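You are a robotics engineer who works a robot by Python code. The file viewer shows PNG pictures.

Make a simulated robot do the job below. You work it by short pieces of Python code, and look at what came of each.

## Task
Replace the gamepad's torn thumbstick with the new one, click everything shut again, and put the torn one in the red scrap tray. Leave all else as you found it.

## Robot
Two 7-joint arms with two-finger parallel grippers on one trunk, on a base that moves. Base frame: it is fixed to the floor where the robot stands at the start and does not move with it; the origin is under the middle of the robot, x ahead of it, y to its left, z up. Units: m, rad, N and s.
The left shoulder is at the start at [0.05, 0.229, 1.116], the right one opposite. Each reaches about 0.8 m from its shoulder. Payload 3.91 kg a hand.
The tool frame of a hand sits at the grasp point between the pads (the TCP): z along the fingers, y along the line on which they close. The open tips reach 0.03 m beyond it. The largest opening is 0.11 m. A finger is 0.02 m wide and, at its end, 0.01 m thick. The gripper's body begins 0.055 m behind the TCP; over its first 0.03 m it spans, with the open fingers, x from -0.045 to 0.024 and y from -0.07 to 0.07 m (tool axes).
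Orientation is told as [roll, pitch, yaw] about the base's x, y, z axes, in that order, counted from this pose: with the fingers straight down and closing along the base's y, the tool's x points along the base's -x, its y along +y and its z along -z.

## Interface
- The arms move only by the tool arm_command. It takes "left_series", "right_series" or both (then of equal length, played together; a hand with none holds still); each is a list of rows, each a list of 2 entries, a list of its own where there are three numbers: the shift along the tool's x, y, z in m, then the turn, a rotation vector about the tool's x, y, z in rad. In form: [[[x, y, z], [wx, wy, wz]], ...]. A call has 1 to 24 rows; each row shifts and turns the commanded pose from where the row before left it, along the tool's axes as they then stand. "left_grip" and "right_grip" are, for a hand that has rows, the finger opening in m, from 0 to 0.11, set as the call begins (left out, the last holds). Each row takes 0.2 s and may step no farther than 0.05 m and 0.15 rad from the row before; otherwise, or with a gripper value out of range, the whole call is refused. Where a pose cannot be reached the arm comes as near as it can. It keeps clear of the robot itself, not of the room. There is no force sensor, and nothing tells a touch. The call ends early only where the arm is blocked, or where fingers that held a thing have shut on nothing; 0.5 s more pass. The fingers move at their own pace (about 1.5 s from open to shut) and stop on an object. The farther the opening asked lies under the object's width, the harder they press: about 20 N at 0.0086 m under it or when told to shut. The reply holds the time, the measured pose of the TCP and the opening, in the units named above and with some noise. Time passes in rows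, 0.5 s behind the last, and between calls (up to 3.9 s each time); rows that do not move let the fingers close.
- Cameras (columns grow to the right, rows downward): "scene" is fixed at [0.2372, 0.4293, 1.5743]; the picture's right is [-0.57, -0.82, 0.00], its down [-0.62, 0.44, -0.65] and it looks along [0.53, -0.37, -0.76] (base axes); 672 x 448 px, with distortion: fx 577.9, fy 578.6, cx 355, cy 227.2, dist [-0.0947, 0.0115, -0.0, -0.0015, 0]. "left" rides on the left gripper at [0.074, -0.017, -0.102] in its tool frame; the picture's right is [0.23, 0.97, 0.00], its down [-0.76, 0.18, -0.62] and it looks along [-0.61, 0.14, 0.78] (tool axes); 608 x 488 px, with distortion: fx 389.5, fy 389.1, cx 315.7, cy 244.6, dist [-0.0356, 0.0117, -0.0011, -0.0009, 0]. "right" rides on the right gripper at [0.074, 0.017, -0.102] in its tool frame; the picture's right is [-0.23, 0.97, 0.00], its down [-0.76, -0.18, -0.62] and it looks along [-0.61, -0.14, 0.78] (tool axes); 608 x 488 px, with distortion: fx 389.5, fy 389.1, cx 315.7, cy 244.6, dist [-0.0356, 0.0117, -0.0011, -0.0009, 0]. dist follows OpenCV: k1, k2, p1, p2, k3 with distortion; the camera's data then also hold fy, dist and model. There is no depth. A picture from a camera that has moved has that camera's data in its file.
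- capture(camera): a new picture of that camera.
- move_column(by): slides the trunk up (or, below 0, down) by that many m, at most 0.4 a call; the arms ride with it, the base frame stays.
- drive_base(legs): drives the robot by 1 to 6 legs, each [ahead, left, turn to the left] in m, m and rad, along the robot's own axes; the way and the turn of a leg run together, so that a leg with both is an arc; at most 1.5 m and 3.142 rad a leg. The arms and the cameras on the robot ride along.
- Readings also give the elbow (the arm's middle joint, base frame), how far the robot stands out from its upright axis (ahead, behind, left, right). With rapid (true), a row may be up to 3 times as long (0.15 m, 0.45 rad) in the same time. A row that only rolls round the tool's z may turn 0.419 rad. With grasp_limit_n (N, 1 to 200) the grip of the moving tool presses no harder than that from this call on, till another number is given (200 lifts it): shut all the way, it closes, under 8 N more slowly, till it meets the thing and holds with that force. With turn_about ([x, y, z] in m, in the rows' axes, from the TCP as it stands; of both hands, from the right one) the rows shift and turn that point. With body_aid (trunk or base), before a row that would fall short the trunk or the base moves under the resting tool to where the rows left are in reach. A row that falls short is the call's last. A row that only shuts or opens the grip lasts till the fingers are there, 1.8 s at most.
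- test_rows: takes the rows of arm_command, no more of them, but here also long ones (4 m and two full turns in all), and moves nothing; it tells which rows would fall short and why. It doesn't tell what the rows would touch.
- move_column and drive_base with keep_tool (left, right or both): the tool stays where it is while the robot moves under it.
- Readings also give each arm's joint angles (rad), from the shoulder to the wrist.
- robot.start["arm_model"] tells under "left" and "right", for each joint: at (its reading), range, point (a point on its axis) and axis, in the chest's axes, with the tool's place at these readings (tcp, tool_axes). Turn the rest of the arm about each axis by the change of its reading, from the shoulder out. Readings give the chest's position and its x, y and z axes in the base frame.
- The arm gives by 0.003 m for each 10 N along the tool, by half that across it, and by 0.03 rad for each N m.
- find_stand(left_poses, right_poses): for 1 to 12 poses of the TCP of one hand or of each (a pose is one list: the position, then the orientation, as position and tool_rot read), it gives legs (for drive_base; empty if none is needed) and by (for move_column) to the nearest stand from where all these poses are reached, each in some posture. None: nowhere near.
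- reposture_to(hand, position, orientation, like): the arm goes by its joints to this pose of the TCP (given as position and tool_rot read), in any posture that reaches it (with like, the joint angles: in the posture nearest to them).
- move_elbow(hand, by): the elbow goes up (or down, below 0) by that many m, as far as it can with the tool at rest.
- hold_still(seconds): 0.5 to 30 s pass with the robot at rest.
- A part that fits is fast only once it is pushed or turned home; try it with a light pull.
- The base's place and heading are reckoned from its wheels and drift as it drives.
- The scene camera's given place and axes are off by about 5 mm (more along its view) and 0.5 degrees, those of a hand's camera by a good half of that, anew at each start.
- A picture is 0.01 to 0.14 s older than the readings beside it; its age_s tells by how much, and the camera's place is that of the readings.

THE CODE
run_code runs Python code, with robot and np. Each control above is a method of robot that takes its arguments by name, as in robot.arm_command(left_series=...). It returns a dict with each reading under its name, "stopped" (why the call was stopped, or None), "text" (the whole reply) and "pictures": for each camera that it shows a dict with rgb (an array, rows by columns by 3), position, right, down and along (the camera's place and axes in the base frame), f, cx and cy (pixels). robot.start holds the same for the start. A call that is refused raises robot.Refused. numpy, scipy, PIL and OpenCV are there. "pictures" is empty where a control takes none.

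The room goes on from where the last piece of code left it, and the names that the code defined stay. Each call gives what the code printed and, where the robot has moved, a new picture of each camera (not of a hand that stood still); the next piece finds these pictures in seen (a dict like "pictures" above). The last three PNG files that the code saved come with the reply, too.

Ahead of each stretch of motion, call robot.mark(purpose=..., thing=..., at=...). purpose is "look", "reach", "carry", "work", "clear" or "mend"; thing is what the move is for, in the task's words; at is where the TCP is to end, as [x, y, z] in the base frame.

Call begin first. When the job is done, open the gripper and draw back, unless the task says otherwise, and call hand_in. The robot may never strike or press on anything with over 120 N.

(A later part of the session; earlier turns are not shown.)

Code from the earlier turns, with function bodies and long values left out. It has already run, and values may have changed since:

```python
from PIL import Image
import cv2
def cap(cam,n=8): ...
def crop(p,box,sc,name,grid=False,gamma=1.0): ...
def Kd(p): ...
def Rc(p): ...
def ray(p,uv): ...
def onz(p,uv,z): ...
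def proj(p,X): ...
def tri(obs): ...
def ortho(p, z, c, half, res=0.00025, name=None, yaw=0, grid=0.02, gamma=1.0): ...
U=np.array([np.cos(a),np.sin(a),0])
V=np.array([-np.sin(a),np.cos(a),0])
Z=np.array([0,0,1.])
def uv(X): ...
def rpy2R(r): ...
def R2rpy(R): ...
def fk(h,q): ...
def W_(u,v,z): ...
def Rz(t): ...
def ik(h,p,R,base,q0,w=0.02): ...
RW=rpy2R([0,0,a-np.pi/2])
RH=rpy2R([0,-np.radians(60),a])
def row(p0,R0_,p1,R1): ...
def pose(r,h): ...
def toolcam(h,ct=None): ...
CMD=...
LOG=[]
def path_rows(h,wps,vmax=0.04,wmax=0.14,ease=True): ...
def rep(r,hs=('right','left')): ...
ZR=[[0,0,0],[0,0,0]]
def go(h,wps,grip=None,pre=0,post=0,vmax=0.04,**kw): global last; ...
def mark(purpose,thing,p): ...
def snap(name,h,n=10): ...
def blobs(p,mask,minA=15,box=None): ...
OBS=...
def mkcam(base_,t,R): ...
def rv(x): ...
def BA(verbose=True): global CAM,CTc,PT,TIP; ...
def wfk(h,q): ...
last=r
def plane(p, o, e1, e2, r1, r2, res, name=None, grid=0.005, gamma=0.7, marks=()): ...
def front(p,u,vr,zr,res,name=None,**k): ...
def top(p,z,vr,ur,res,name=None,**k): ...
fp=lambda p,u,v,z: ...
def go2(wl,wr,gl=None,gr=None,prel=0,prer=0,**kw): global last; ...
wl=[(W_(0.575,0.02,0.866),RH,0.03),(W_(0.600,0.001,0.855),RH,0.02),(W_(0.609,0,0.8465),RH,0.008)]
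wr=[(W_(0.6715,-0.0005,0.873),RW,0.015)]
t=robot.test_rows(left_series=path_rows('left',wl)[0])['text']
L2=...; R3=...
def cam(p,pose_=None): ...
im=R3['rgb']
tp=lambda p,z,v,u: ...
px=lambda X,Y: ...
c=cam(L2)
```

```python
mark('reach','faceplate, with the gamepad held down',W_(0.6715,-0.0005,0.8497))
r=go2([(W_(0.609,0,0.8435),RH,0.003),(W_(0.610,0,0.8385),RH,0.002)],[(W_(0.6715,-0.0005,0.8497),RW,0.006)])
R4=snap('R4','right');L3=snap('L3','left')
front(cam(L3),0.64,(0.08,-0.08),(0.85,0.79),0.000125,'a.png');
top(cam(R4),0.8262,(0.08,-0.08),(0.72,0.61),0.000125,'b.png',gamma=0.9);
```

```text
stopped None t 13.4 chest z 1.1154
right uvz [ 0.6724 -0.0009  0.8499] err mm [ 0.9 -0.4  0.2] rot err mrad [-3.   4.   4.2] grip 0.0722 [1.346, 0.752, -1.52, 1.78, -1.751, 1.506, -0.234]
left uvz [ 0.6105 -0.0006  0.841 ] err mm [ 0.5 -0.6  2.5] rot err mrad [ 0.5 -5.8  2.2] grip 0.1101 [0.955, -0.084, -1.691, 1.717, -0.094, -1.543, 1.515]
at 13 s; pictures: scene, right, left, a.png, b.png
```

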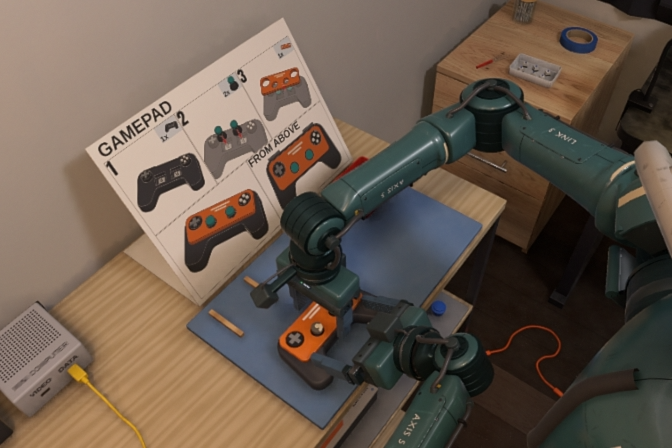

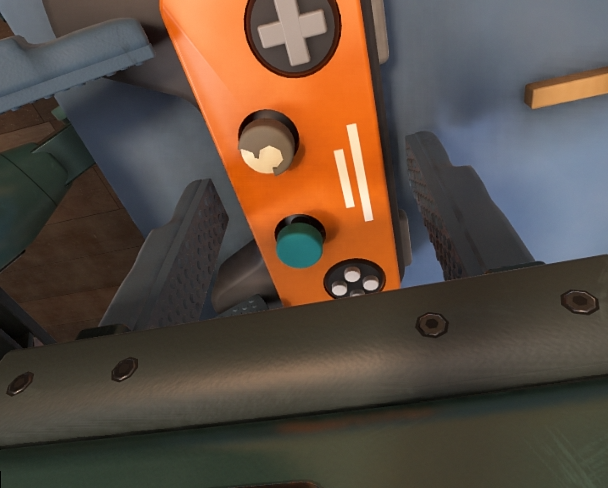

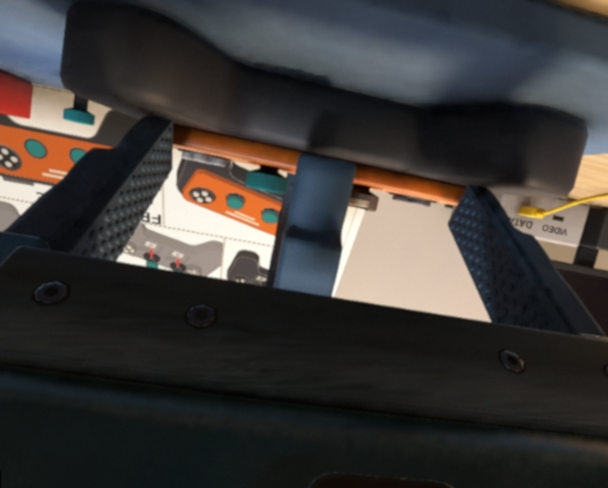

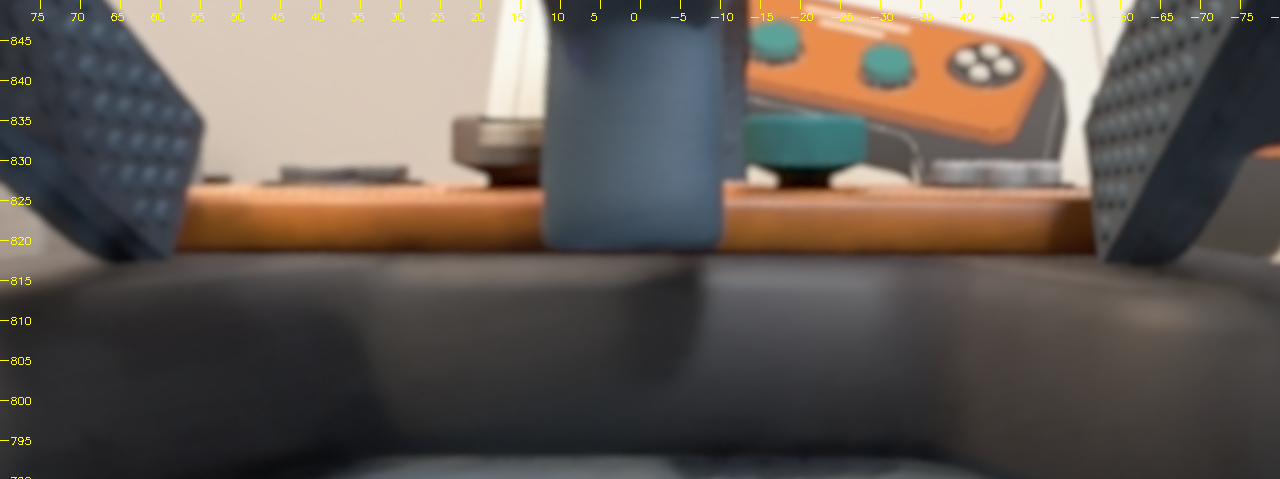

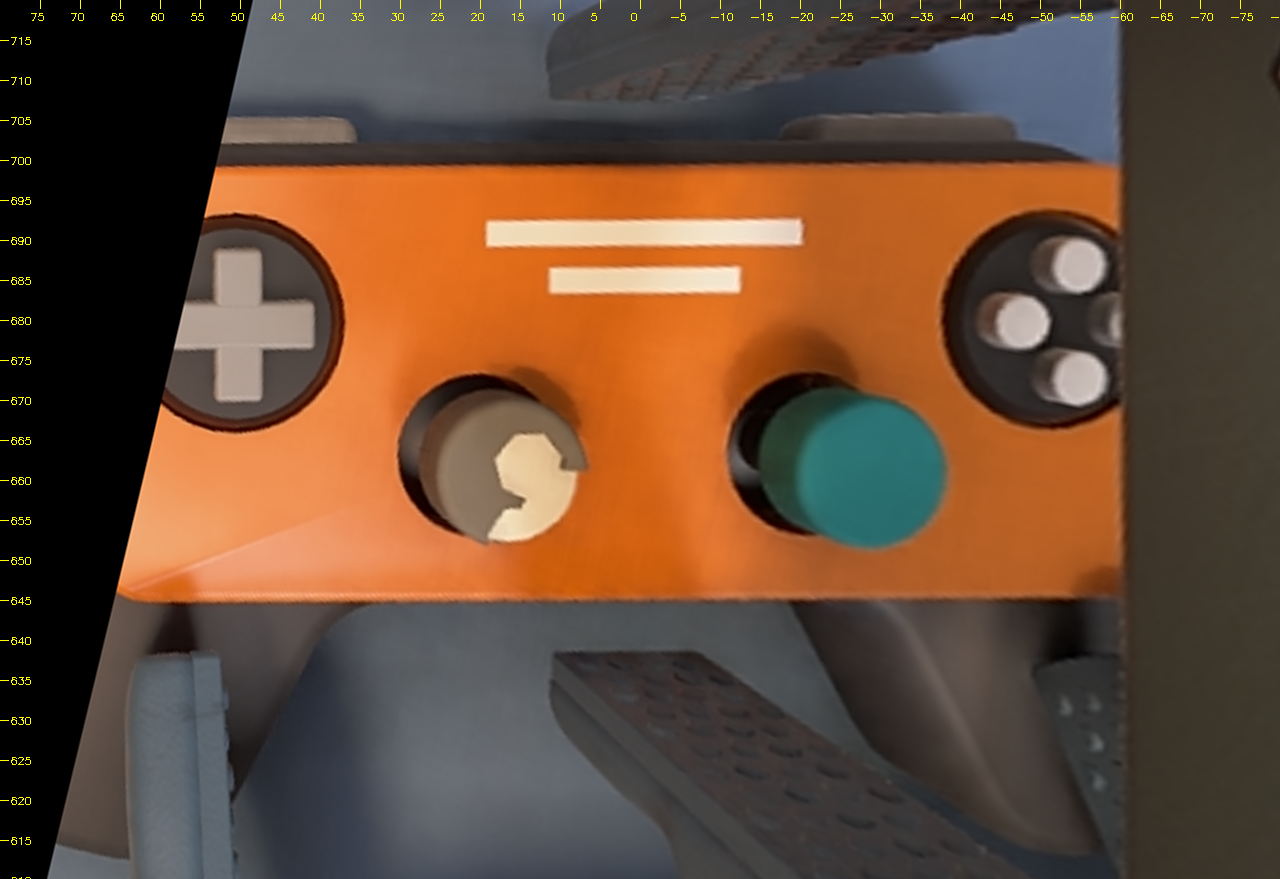

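```python
r=go2([(W_(0.6105,0,0.836),RH,0.002)],[(CMD['right'][0],RW)],gr=0.04,prer=3)
R5=snap('R5','right');L4=snap('L4','left')
front(cam(L4),0.64,(0.08,-0.08),(0.85,0.79),0.000125,'a.png');
top(cam(R5),0.8262,(0.08,-0.08),(0.72,0.61),0.000125,'b.png',gamma=0.9);
```

```text
stopped None t 14.3 chest z 1.1154
right uvz [ 0.6721 -0.0008  0.8501] err mm [ 0.6 -0.3  0.4] rot err mrad [-3.   2.   4.2] grip 0.055 [1.346, 0.752, -1.52, 1.782, -1.752, 1.504, -0.232]
left uvz [ 0.6106 -0.0008  0.8408] err mm [ 0.1 -0.8  4.8] rot err mrad [  0.  -14.8   1.4] grip 0.1101 [0.953, -0.084, -1.695, 1.716, -0.105, -1.541, 1.518]
at 14 s; pictures: scene, right, a.png, b.png
```

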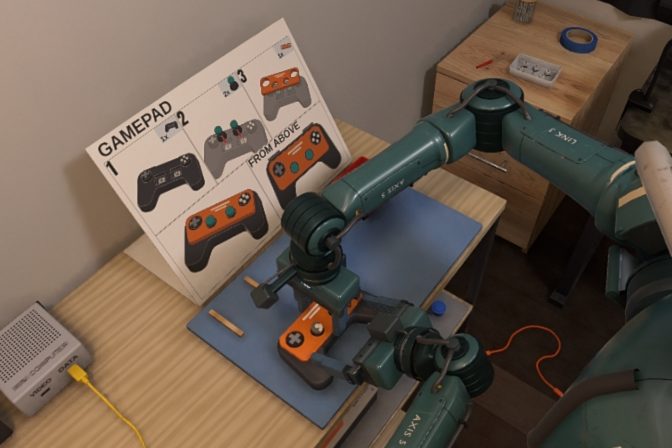

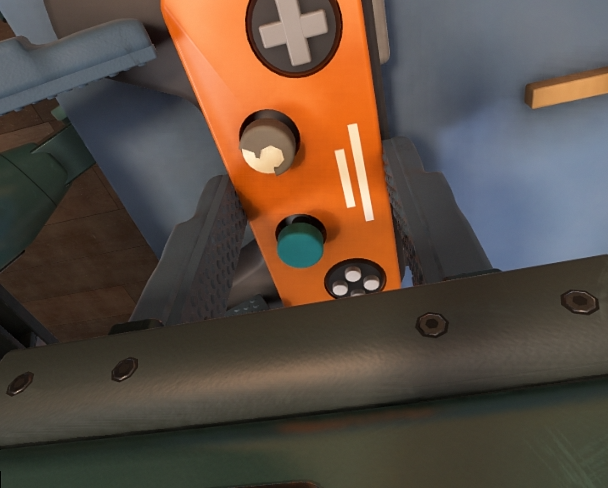

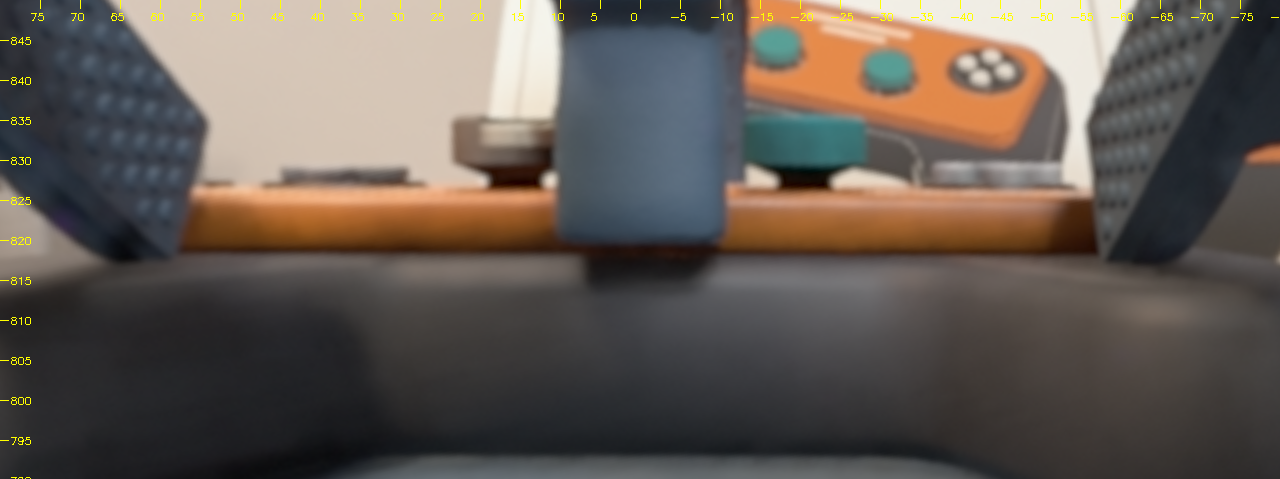

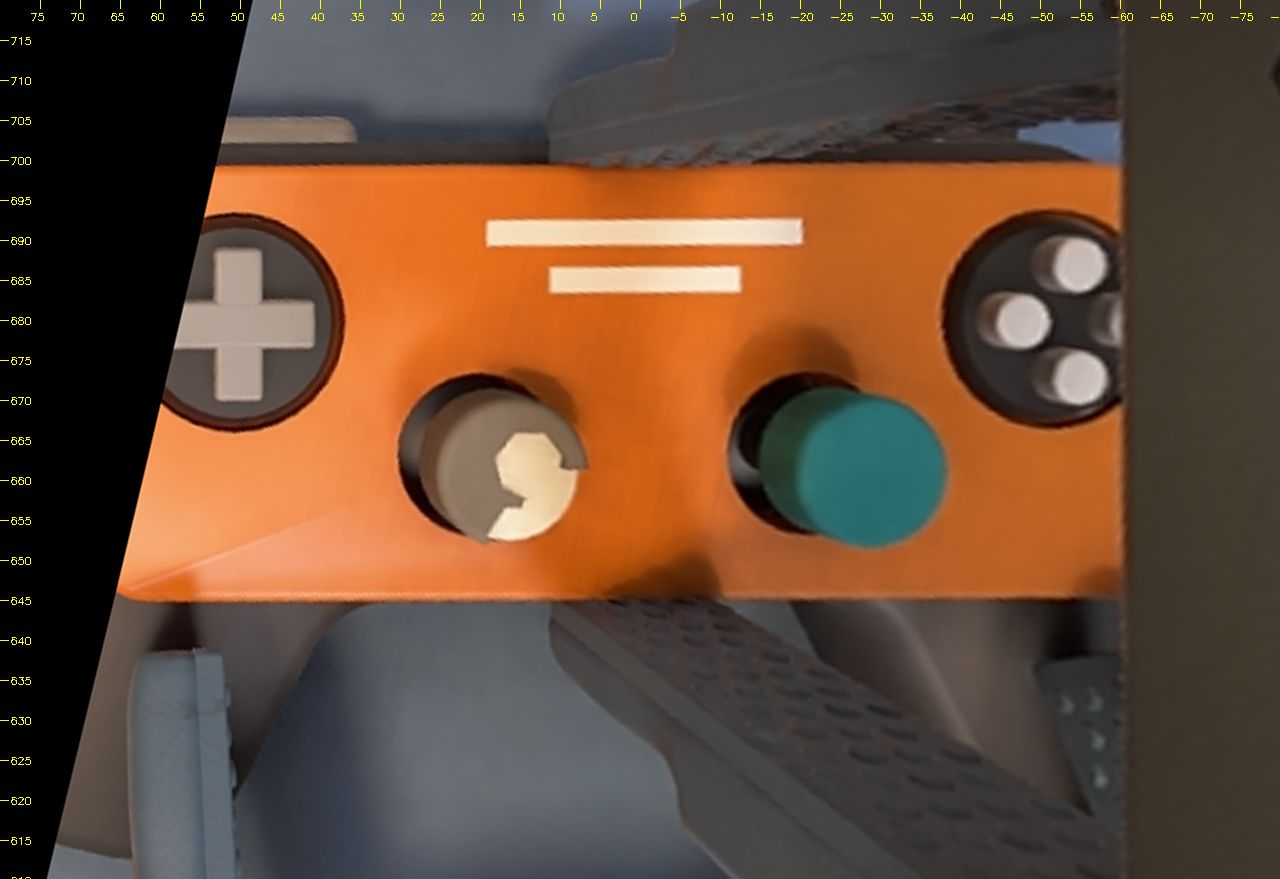

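```python
PG=CMD['right'][0].copy()
mark('work','faceplate',PG+0.03*Z)
r=go('right',[(PG+0.008*Z,RW,0.0016)])
R6=snap('R6','right');L5=snap('L5','left')
front(cam(L5),0.64,(0.08,-0.08),(0.85,0.78),0.000125,'a.png');
top(cam(R6),0.8342,(0.08,-0.08),(0.72,0.61),0.000125,'b.png',gamma=0.9);
```

```text
stopped None t 15.6 chest z 1.1153
right uvz [0.6721 0.0004 0.8585] err mm [0.6 0.9 0.8] rot err mrad [-2.   4.   4.2] grip 0.055 [1.358, 0.75, -1.511, 1.784, -1.738, 1.522, -0.23]
left uvz [ 0.6105 -0.001   0.8408] err mm [-0.  -1.   4.8] rot err mrad [  0.  -14.8   1.4] grip 0.1101 [0.953, -0.084, -1.695, 1.716, -0.105, -1.541, 1.518]
at 16 s; pictures: scene, right, a.png, b.png
```

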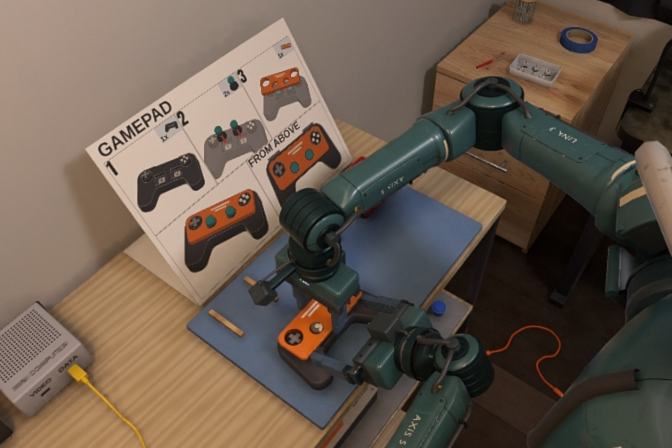

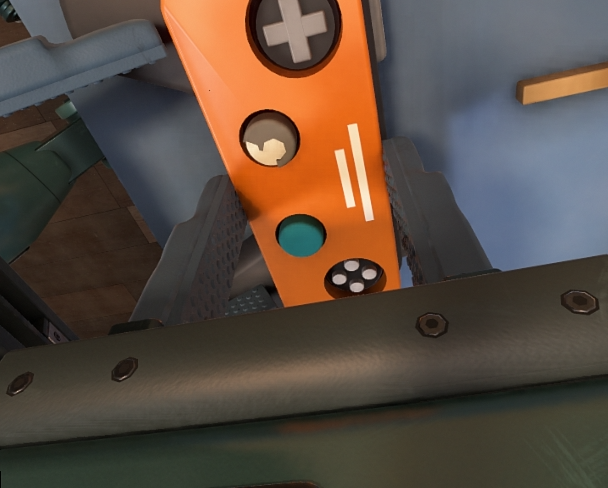

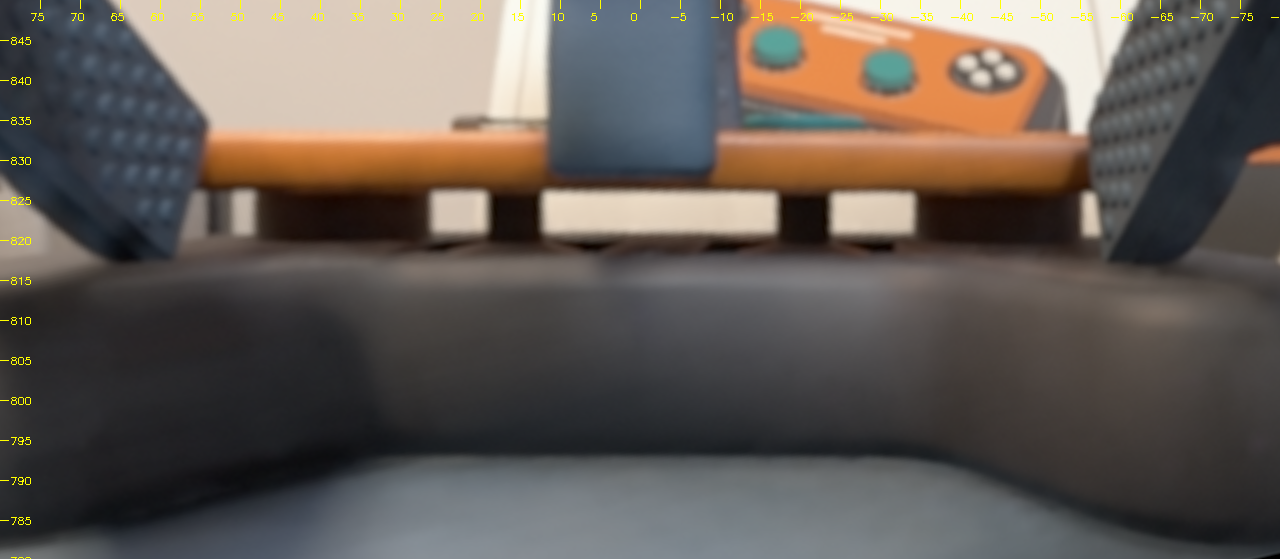

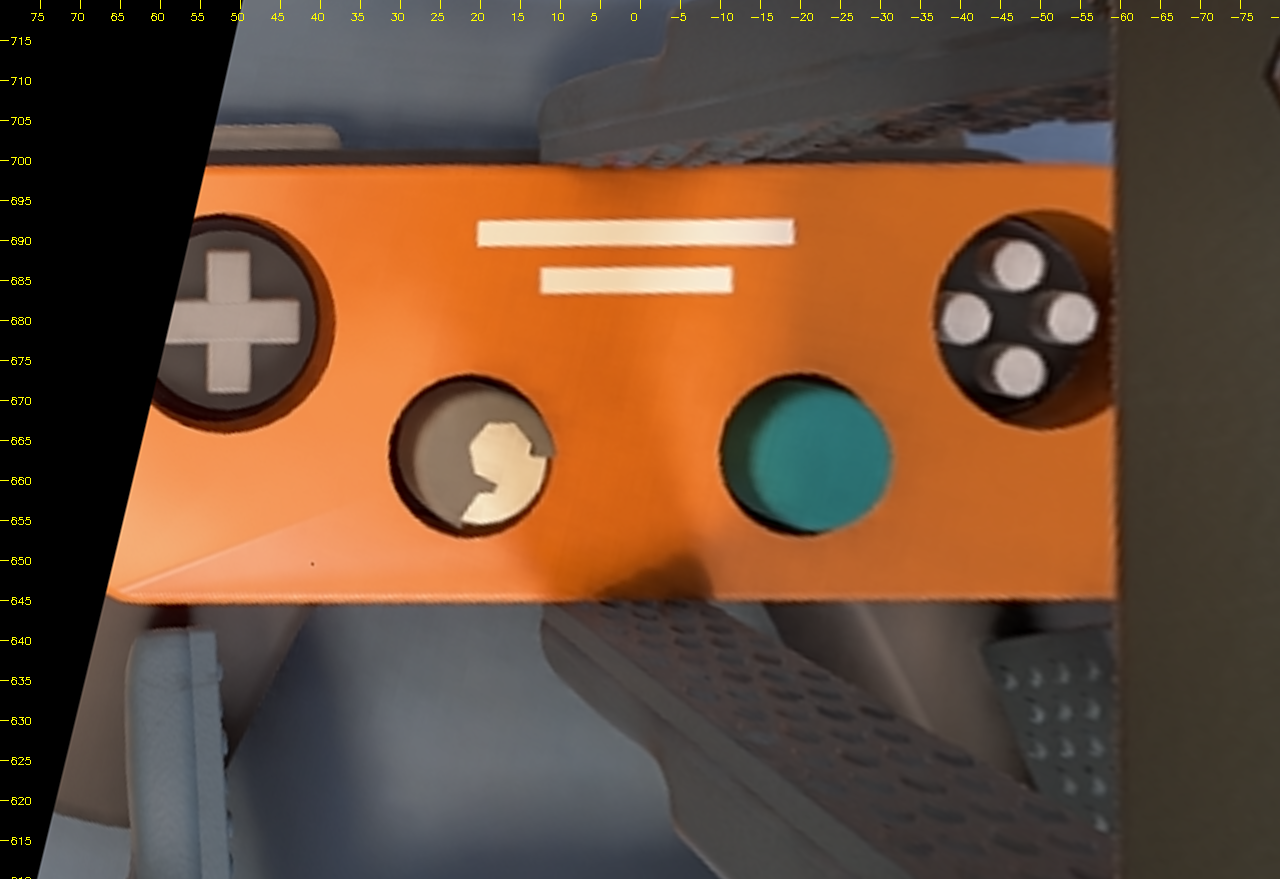

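```python
c=CAM['S0'];bl=onz(c,(199.5,305),0.787);o,d=ray(c,(85,148.5));tl=o+d*((bl-o)@V)/(d@V);print(uv(bl),uv(tl))
gap=uv(bl)[0]+(uv(tl)[0]-uv(bl)[0])*(0.885-0.787)/(tl[2]-0.787)-(0.794+0.07);print('gap',gap)
PR=W_(0.794,0.0425,0.8302)
if gap>0.015:
    mark('carry','faceplate',PR)
    r=go('right',[(PG+0.022*Z,RW,0.005),(PG+0.032*Z+0.008*U,RW,0.013),(W_(0.75,0.028,0.878),RW,0.026),(W_(0.786,0.040,0.858),RW,0.022),(PR+0.012*Z,RW,0.018),(PR+0.004*Z,RW,0.008)])
    R7=snap('R7','right');L6=snap('L6','left');S3=cap('scene')
    crop(S3,(190,250,400,400),5,'a.png',gamma=0.7)
```

```text
[0.8571 0.0829 0.787 ] [1.0148 0.0829 1.0384]
gap 0.054542253621830294
stopped None t 18.3 chest z 1.1153
right uvz [0.793  0.0448 0.8347] err mm [-1.   2.3  0.5] rot err mrad [-3.   4.   4.2] grip 0.055 [1.367, 0.422, -1.499, 1.07, -1.728, 1.471, -0.616]
left uvz [ 0.6104 -0.0011  0.8408] err mm [-0.1 -1.1  4.8] rot err mrad [  0.  -14.8   1.4] grip 0.1101 [0.953, -0.084, -1.695, 1.716, -0.105, -1.541, 1.518]
at 18 s; pictures: scene, right, a.png
```

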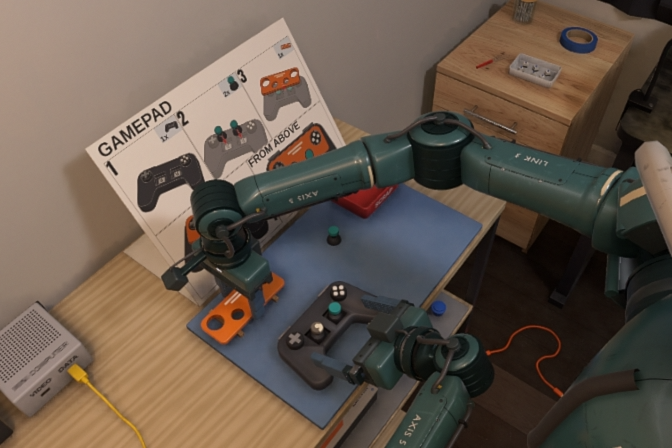

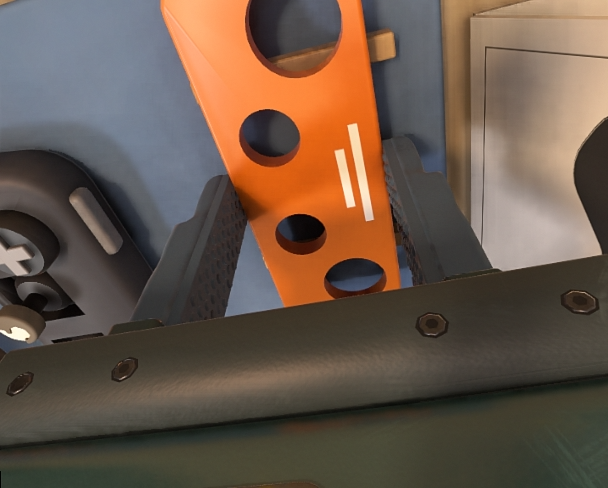

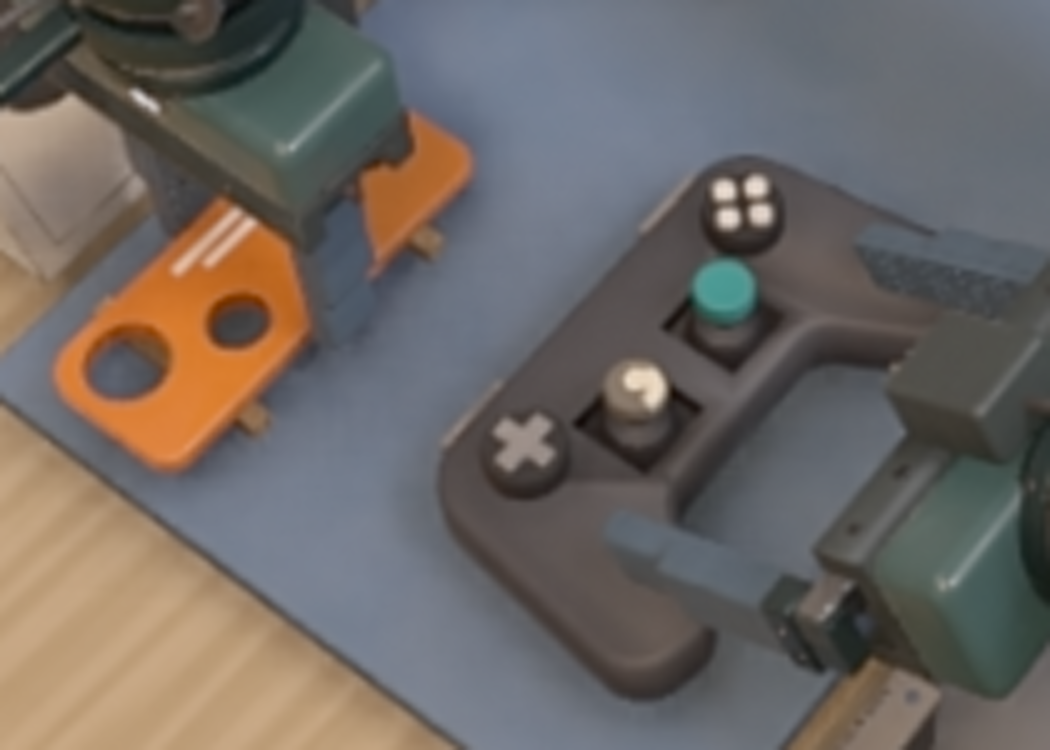

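```python
crop(R7,(340,10,420,80),10,'a.png',grid=5)
top(cam(R7),0.7987,(0.11,-0.02),(0.85,0.74),0.000125,'b.png');
crop(R7,(0,190,150,360),6,'c.png',grid=10,gamma=0.6)
```

```text
at 18 s; pictures: a.png, b.png, c.png
```

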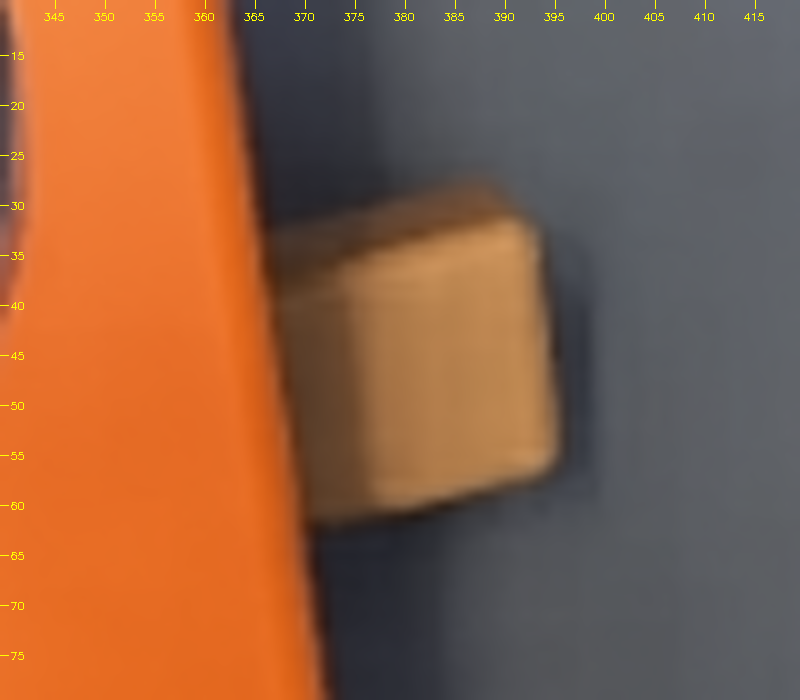

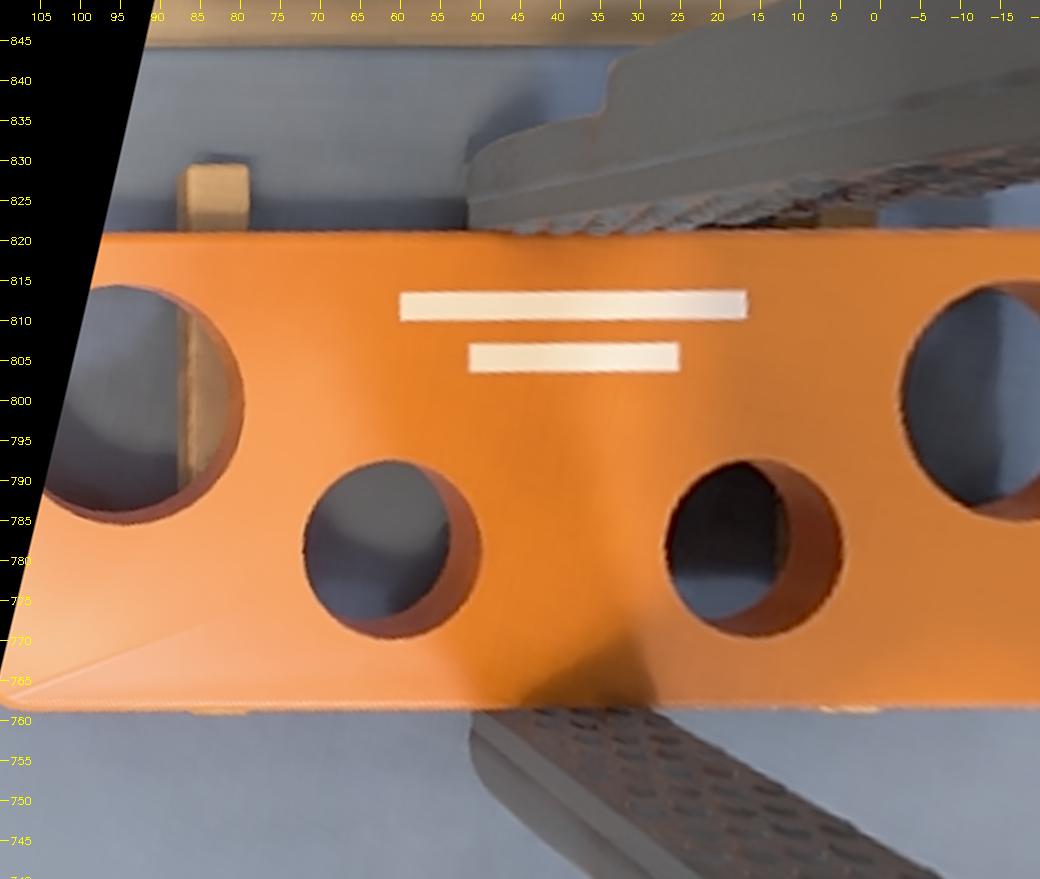

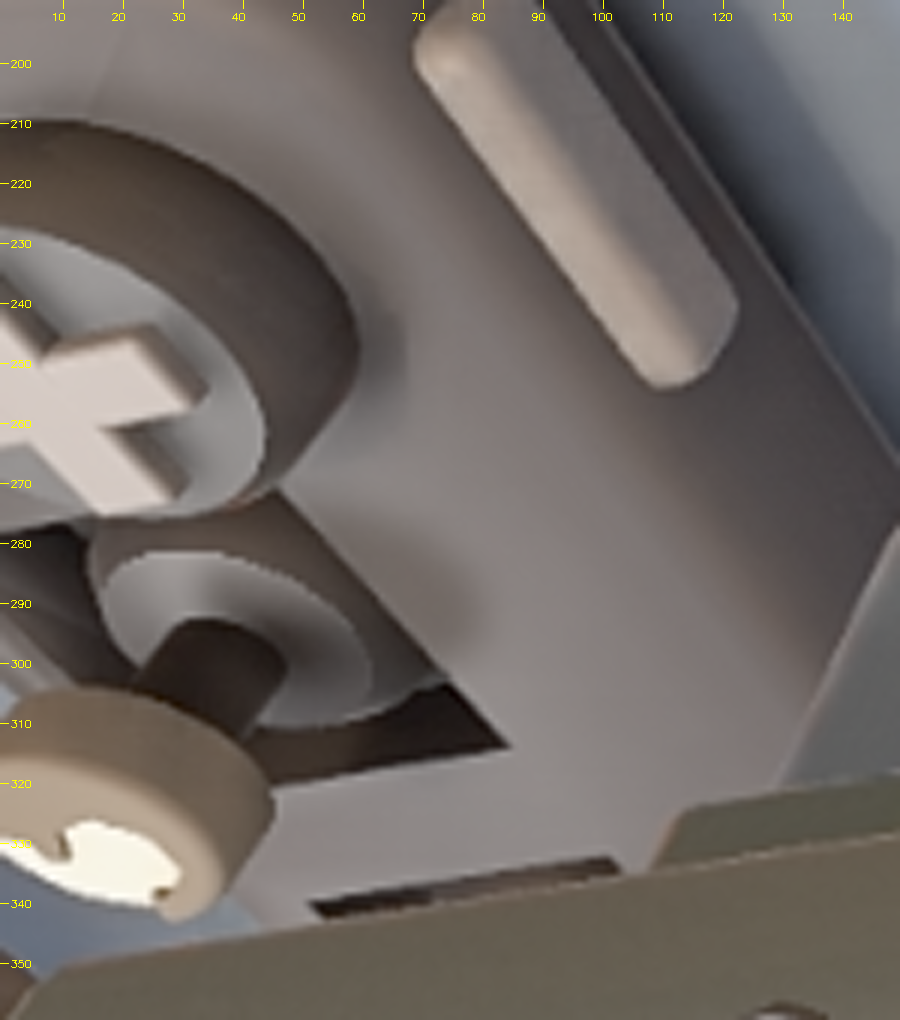

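```python
PR=W_(0.794,0.0425,0.829)
r=go('right',[(PR,RW,0.002)])
R8=snap('R8','right')
mark('clear','faceplate',PR+0.03*Z)
r=go('right',[],grip=0.068)
R9=snap('R9','right')
def stripes(p):
    im=p['rgb'];return blobs(p,(im[...,2]>120)&(im[...,0]>170),minA=200,box=(325,100,390,240))
for p in (R5,R6,R7,R8,R9): print(stripes(p).ravel())
```

```text
stopped None t 19.0 chest z 1.1153
right uvz [0.7924 0.0442 0.8319] err mm [-1.6  1.7  2.9] rot err mrad [-2.   4.   4.2] grip 0.055 [1.36, 0.422, -1.501, 1.068, -1.73, 1.466, -0.616]
left uvz [ 0.6104 -0.001   0.8408] err mm [-0.1 -1.   4.8] rot err mrad [  0.  -14.8   1.4] grip 0.1101 [0.953, -0.084, -1.695, 1.716, -0.105, -1.541, 1.518]
stopped None t 19.6 chest z 1.1153
right uvz [0.7934 0.0432 0.8298] err mm [-0.6  0.7  0.8] rot err mrad [-3.   2.   4.2] grip 0.0682 [1.358, 0.424, -1.503, 1.07, -1.731, 1.463, -0.616]
left uvz [ 0.6104 -0.0011  0.8408] err mm [-0.1 -1.1  4.8] rot err mrad [  0.  -14.8   1.4] grip 0.1101 [0.953, -0.084, -1.695, 1.716, -0.105, -1.541, 1.518]
[360.43 171.03 860.   344.72 177.95 500.  ]
[360.37 170.97 864.   344.68 177.92 506.  ]
[360.37 170.87 850.   344.73 177.95 503.  ]
[360.36 170.9  848.   344.71 177.94 501.  ]
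[359.73 171.13 881.   343.89 178.18 521.  ]
at 20 s; pictures: scene, right
```

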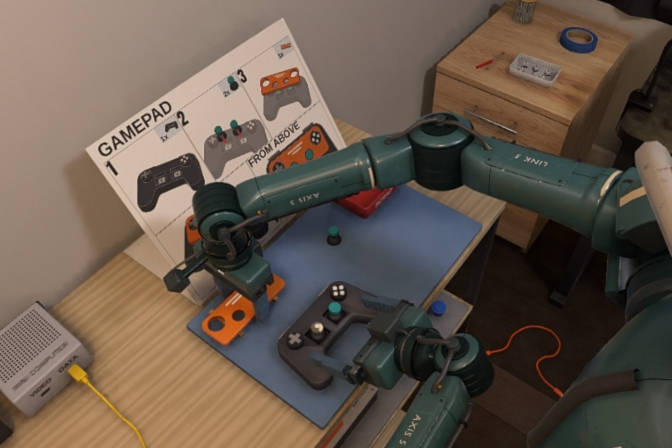

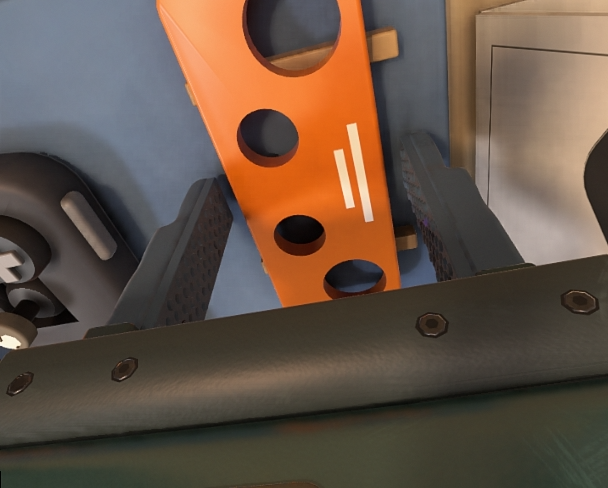

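```python
PS=W_(0.6622,0.0206,0.853)
mark('reach','torn thumbstick',PS)
r=go('right',[(PR+0.018*Z,RW,0.009),(W_(0.775,0.039,0.868),RW,0.03),(W_(0.70,0.027,0.884),RW,0.028),(W_(0.670,0.022,0.881),RW,0.02),(PS+0.02*Z,RW,0.012)])
R10=snap('R10','right');L7=snap('L7','left')
top(cam(R10),0.8357,(0.06,-0.04),(0.70,0.63),0.0001,'a.png',marks=[(0.0209,0.6628,0.0088),(-0.021,0.6629,0.0088)]);
front(cam(L7),0.6628,(0.06,-0.06),(0.87,0.805),0.0001,'b.png');
```

```text
stopped None t 21.9 chest z 1.1153
right uvz [0.6622 0.0217 0.874 ] err mm [0.  1.1 1. ] rot err mrad [-2.   2.   4.2] grip 0.0682 [1.374, 0.698, -1.484, 1.796, -1.728, 1.566, -0.171]
left uvz [ 0.6105 -0.001   0.8408] err mm [-0.  -1.   4.8] rot err mrad [  0.  -14.8   1.4] grip 0.1101 [0.953, -0.084, -1.695, 1.716, -0.105, -1.541, 1.518]
at 22 s; pictures: scene, right, a.png, b.png
```

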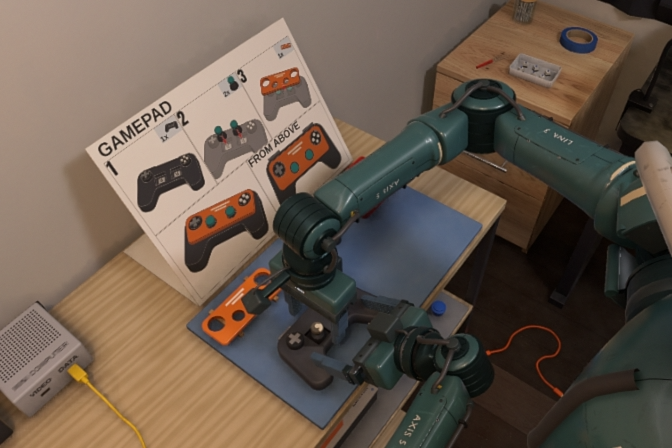

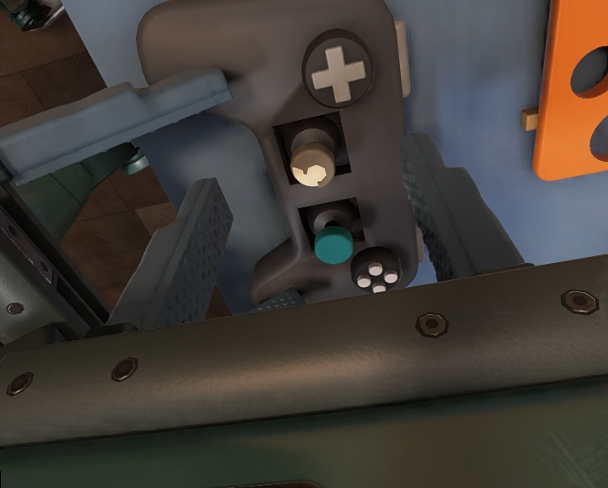

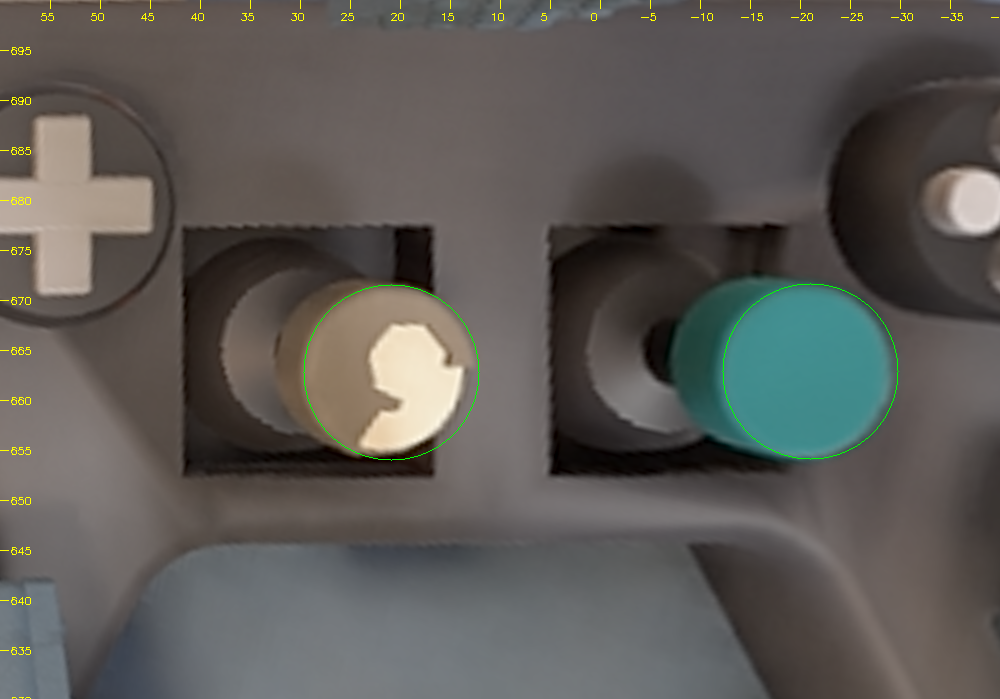

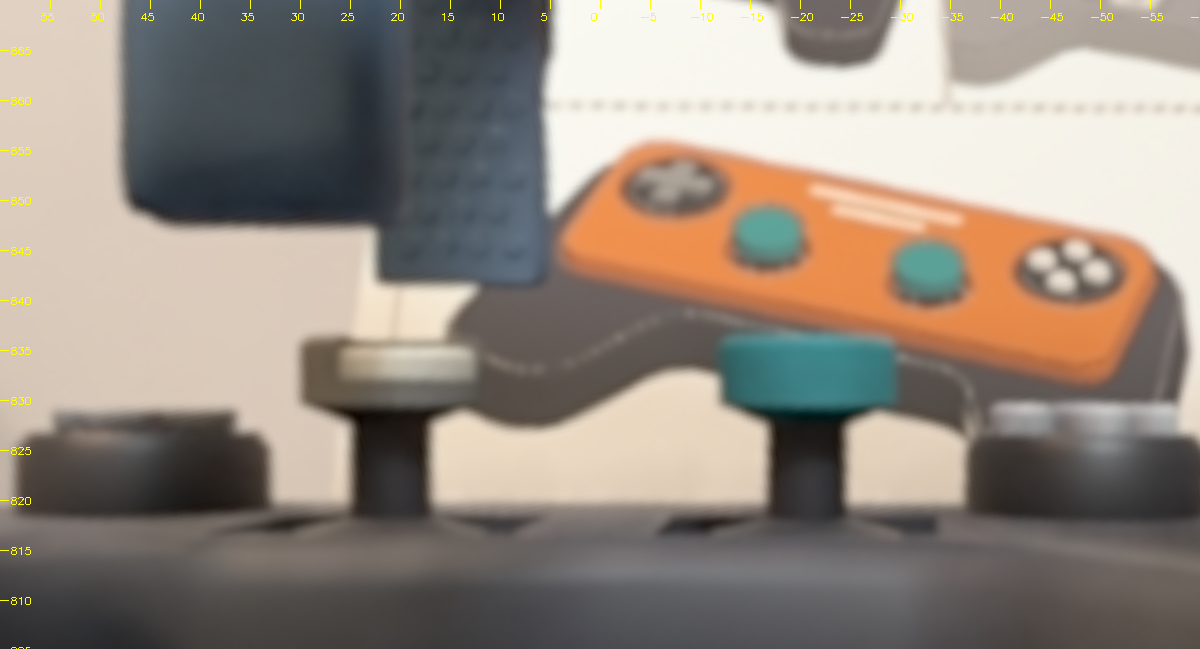

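```python
PS=W_(0.6624,0.0206,0.853)
r=go('right',[(PS,RW,0.006)],grip=0.028)
R11=snap('R11','right');L8=snap('L8','left')
top(cam(R11),0.8357,(0.06,-0.04),(0.70,0.63),0.0001,'a.png',marks=[(0.0209,0.6628,0.0088),(-0.021,0.6629,0.0088)]);
front(cam(L8),0.6628,(0.06,-0.06),(0.87,0.805),0.0001,'b.png');
```

```text
stopped None t 23.0 chest z 1.1153
right uvz [0.663  0.0215 0.854 ] err mm [0.6 0.9 1. ] rot err mrad [-2.  -1.   3.2] grip 0.0277 [1.339, 0.691, -1.503, 1.778, -1.763, 1.531, -0.178]
left uvz [ 0.6105 -0.001   0.8408] err mm [-0.  -1.   4.8] rot err mrad [  0.  -14.8   1.4] grip 0.1101 [0.953, -0.084, -1.695, 1.716, -0.105, -1.541, 1.518]
at 23 s; pictures: scene, right, a.png, b.png
```

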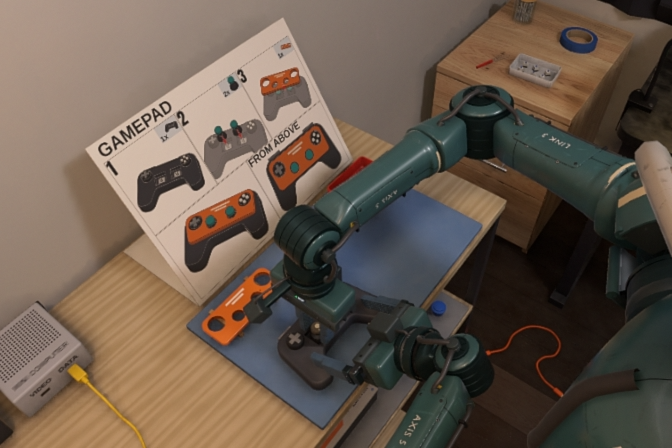

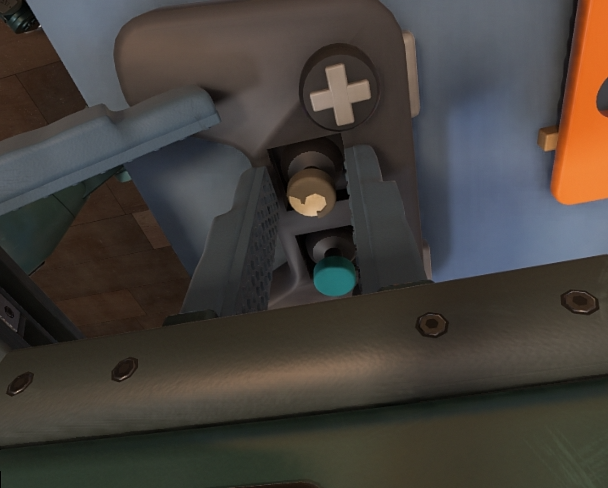

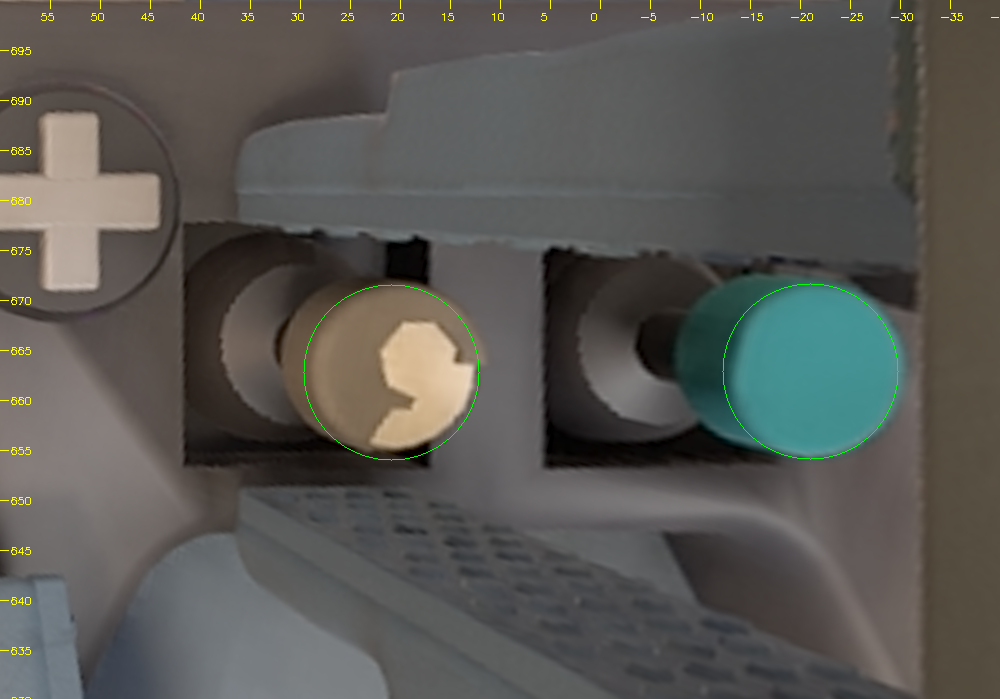

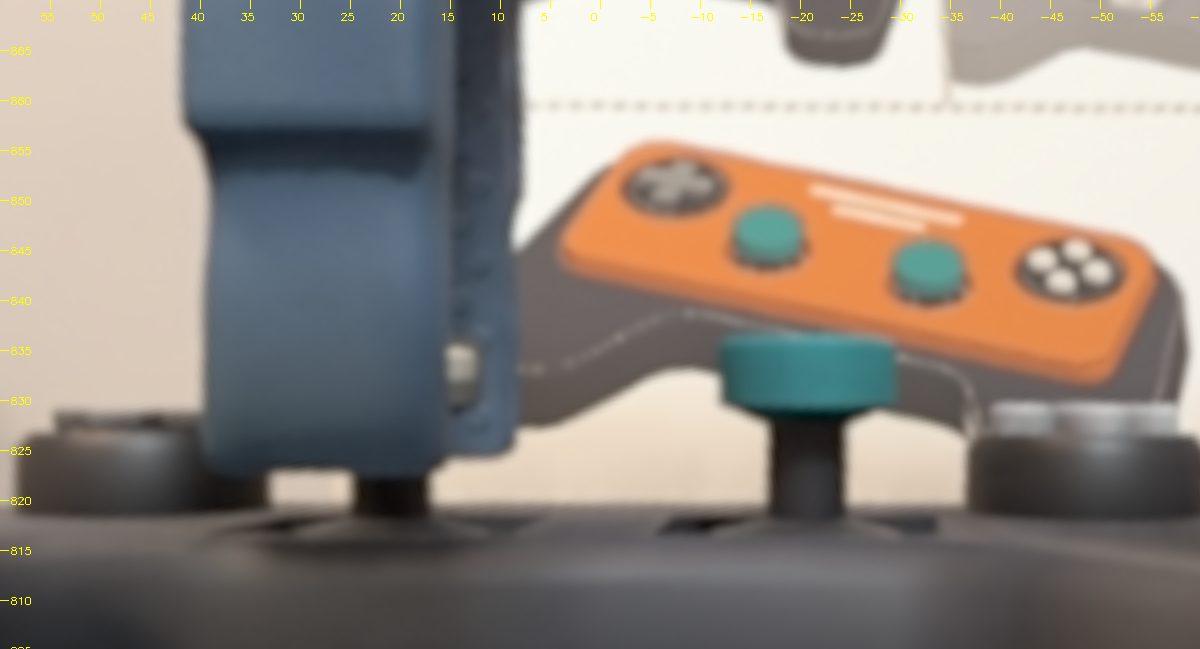

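```python
r=go('right',[],grip=0.0)
R12=snap('R12','right');L9=snap('L9','left')
if 0.012<r['right_gripper_width']<0.02:
    mark('work','torn thumbstick',PS+0.035*Z)
    r=go('right',[(PS+0.010*Z,RW,0.002)])
    R13=snap('R13','right');L10=snap('L10','left')
    front(cam(L10),0.6628,(0.06,-0.06),(0.87,0.785),0.0001,'b.png');
    Image.fromarray(np.hstack([cv2.resize(p['rgb'][110:260,250:380],None,fx=5,fy=5,interpolation=cv2.INTER_CUBIC) for p in (R12,R13)]).clip(0,255).astype(np.uint8)).save('a.png')
```

```text
stopped None t 23.8 chest z 1.1153
right uvz [0.6631 0.0216 0.8543] err mm [0.7 1.  1.3] rot err mrad [-1.  -1.   3.2] grip 0.0168 [1.34, 0.691, -1.503, 1.78, -1.763, 1.531, -0.176]
left uvz [ 0.6106 -0.001   0.8408] err mm [ 0.1 -1.   4.8] rot err mrad [  0.  -14.8   1.4] grip 0.1101 [0.953, -0.084, -1.695, 1.716, -0.105, -1.541, 1.518]
stopped None t 25.3 chest z 1.1153
right uvz [0.6613 0.022  0.8646] err mm [-1.1  1.4  1.6] rot err mrad [-2.  -1.   3.2] grip 0.0168 [1.354, 0.693, -1.492, 1.785, -1.747, 1.548, -0.175]
left uvz [ 0.6104 -0.0011  0.8408] err mm [-0.1 -1.1  4.8] rot err mrad [  0.  -14.8   1.4] grip 0.1101 [0.953, -0.084, -1.695, 1.716, -0.105, -1.541, 1.518]
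at 25 s; pictures: scene, right, b.png, a.png
```

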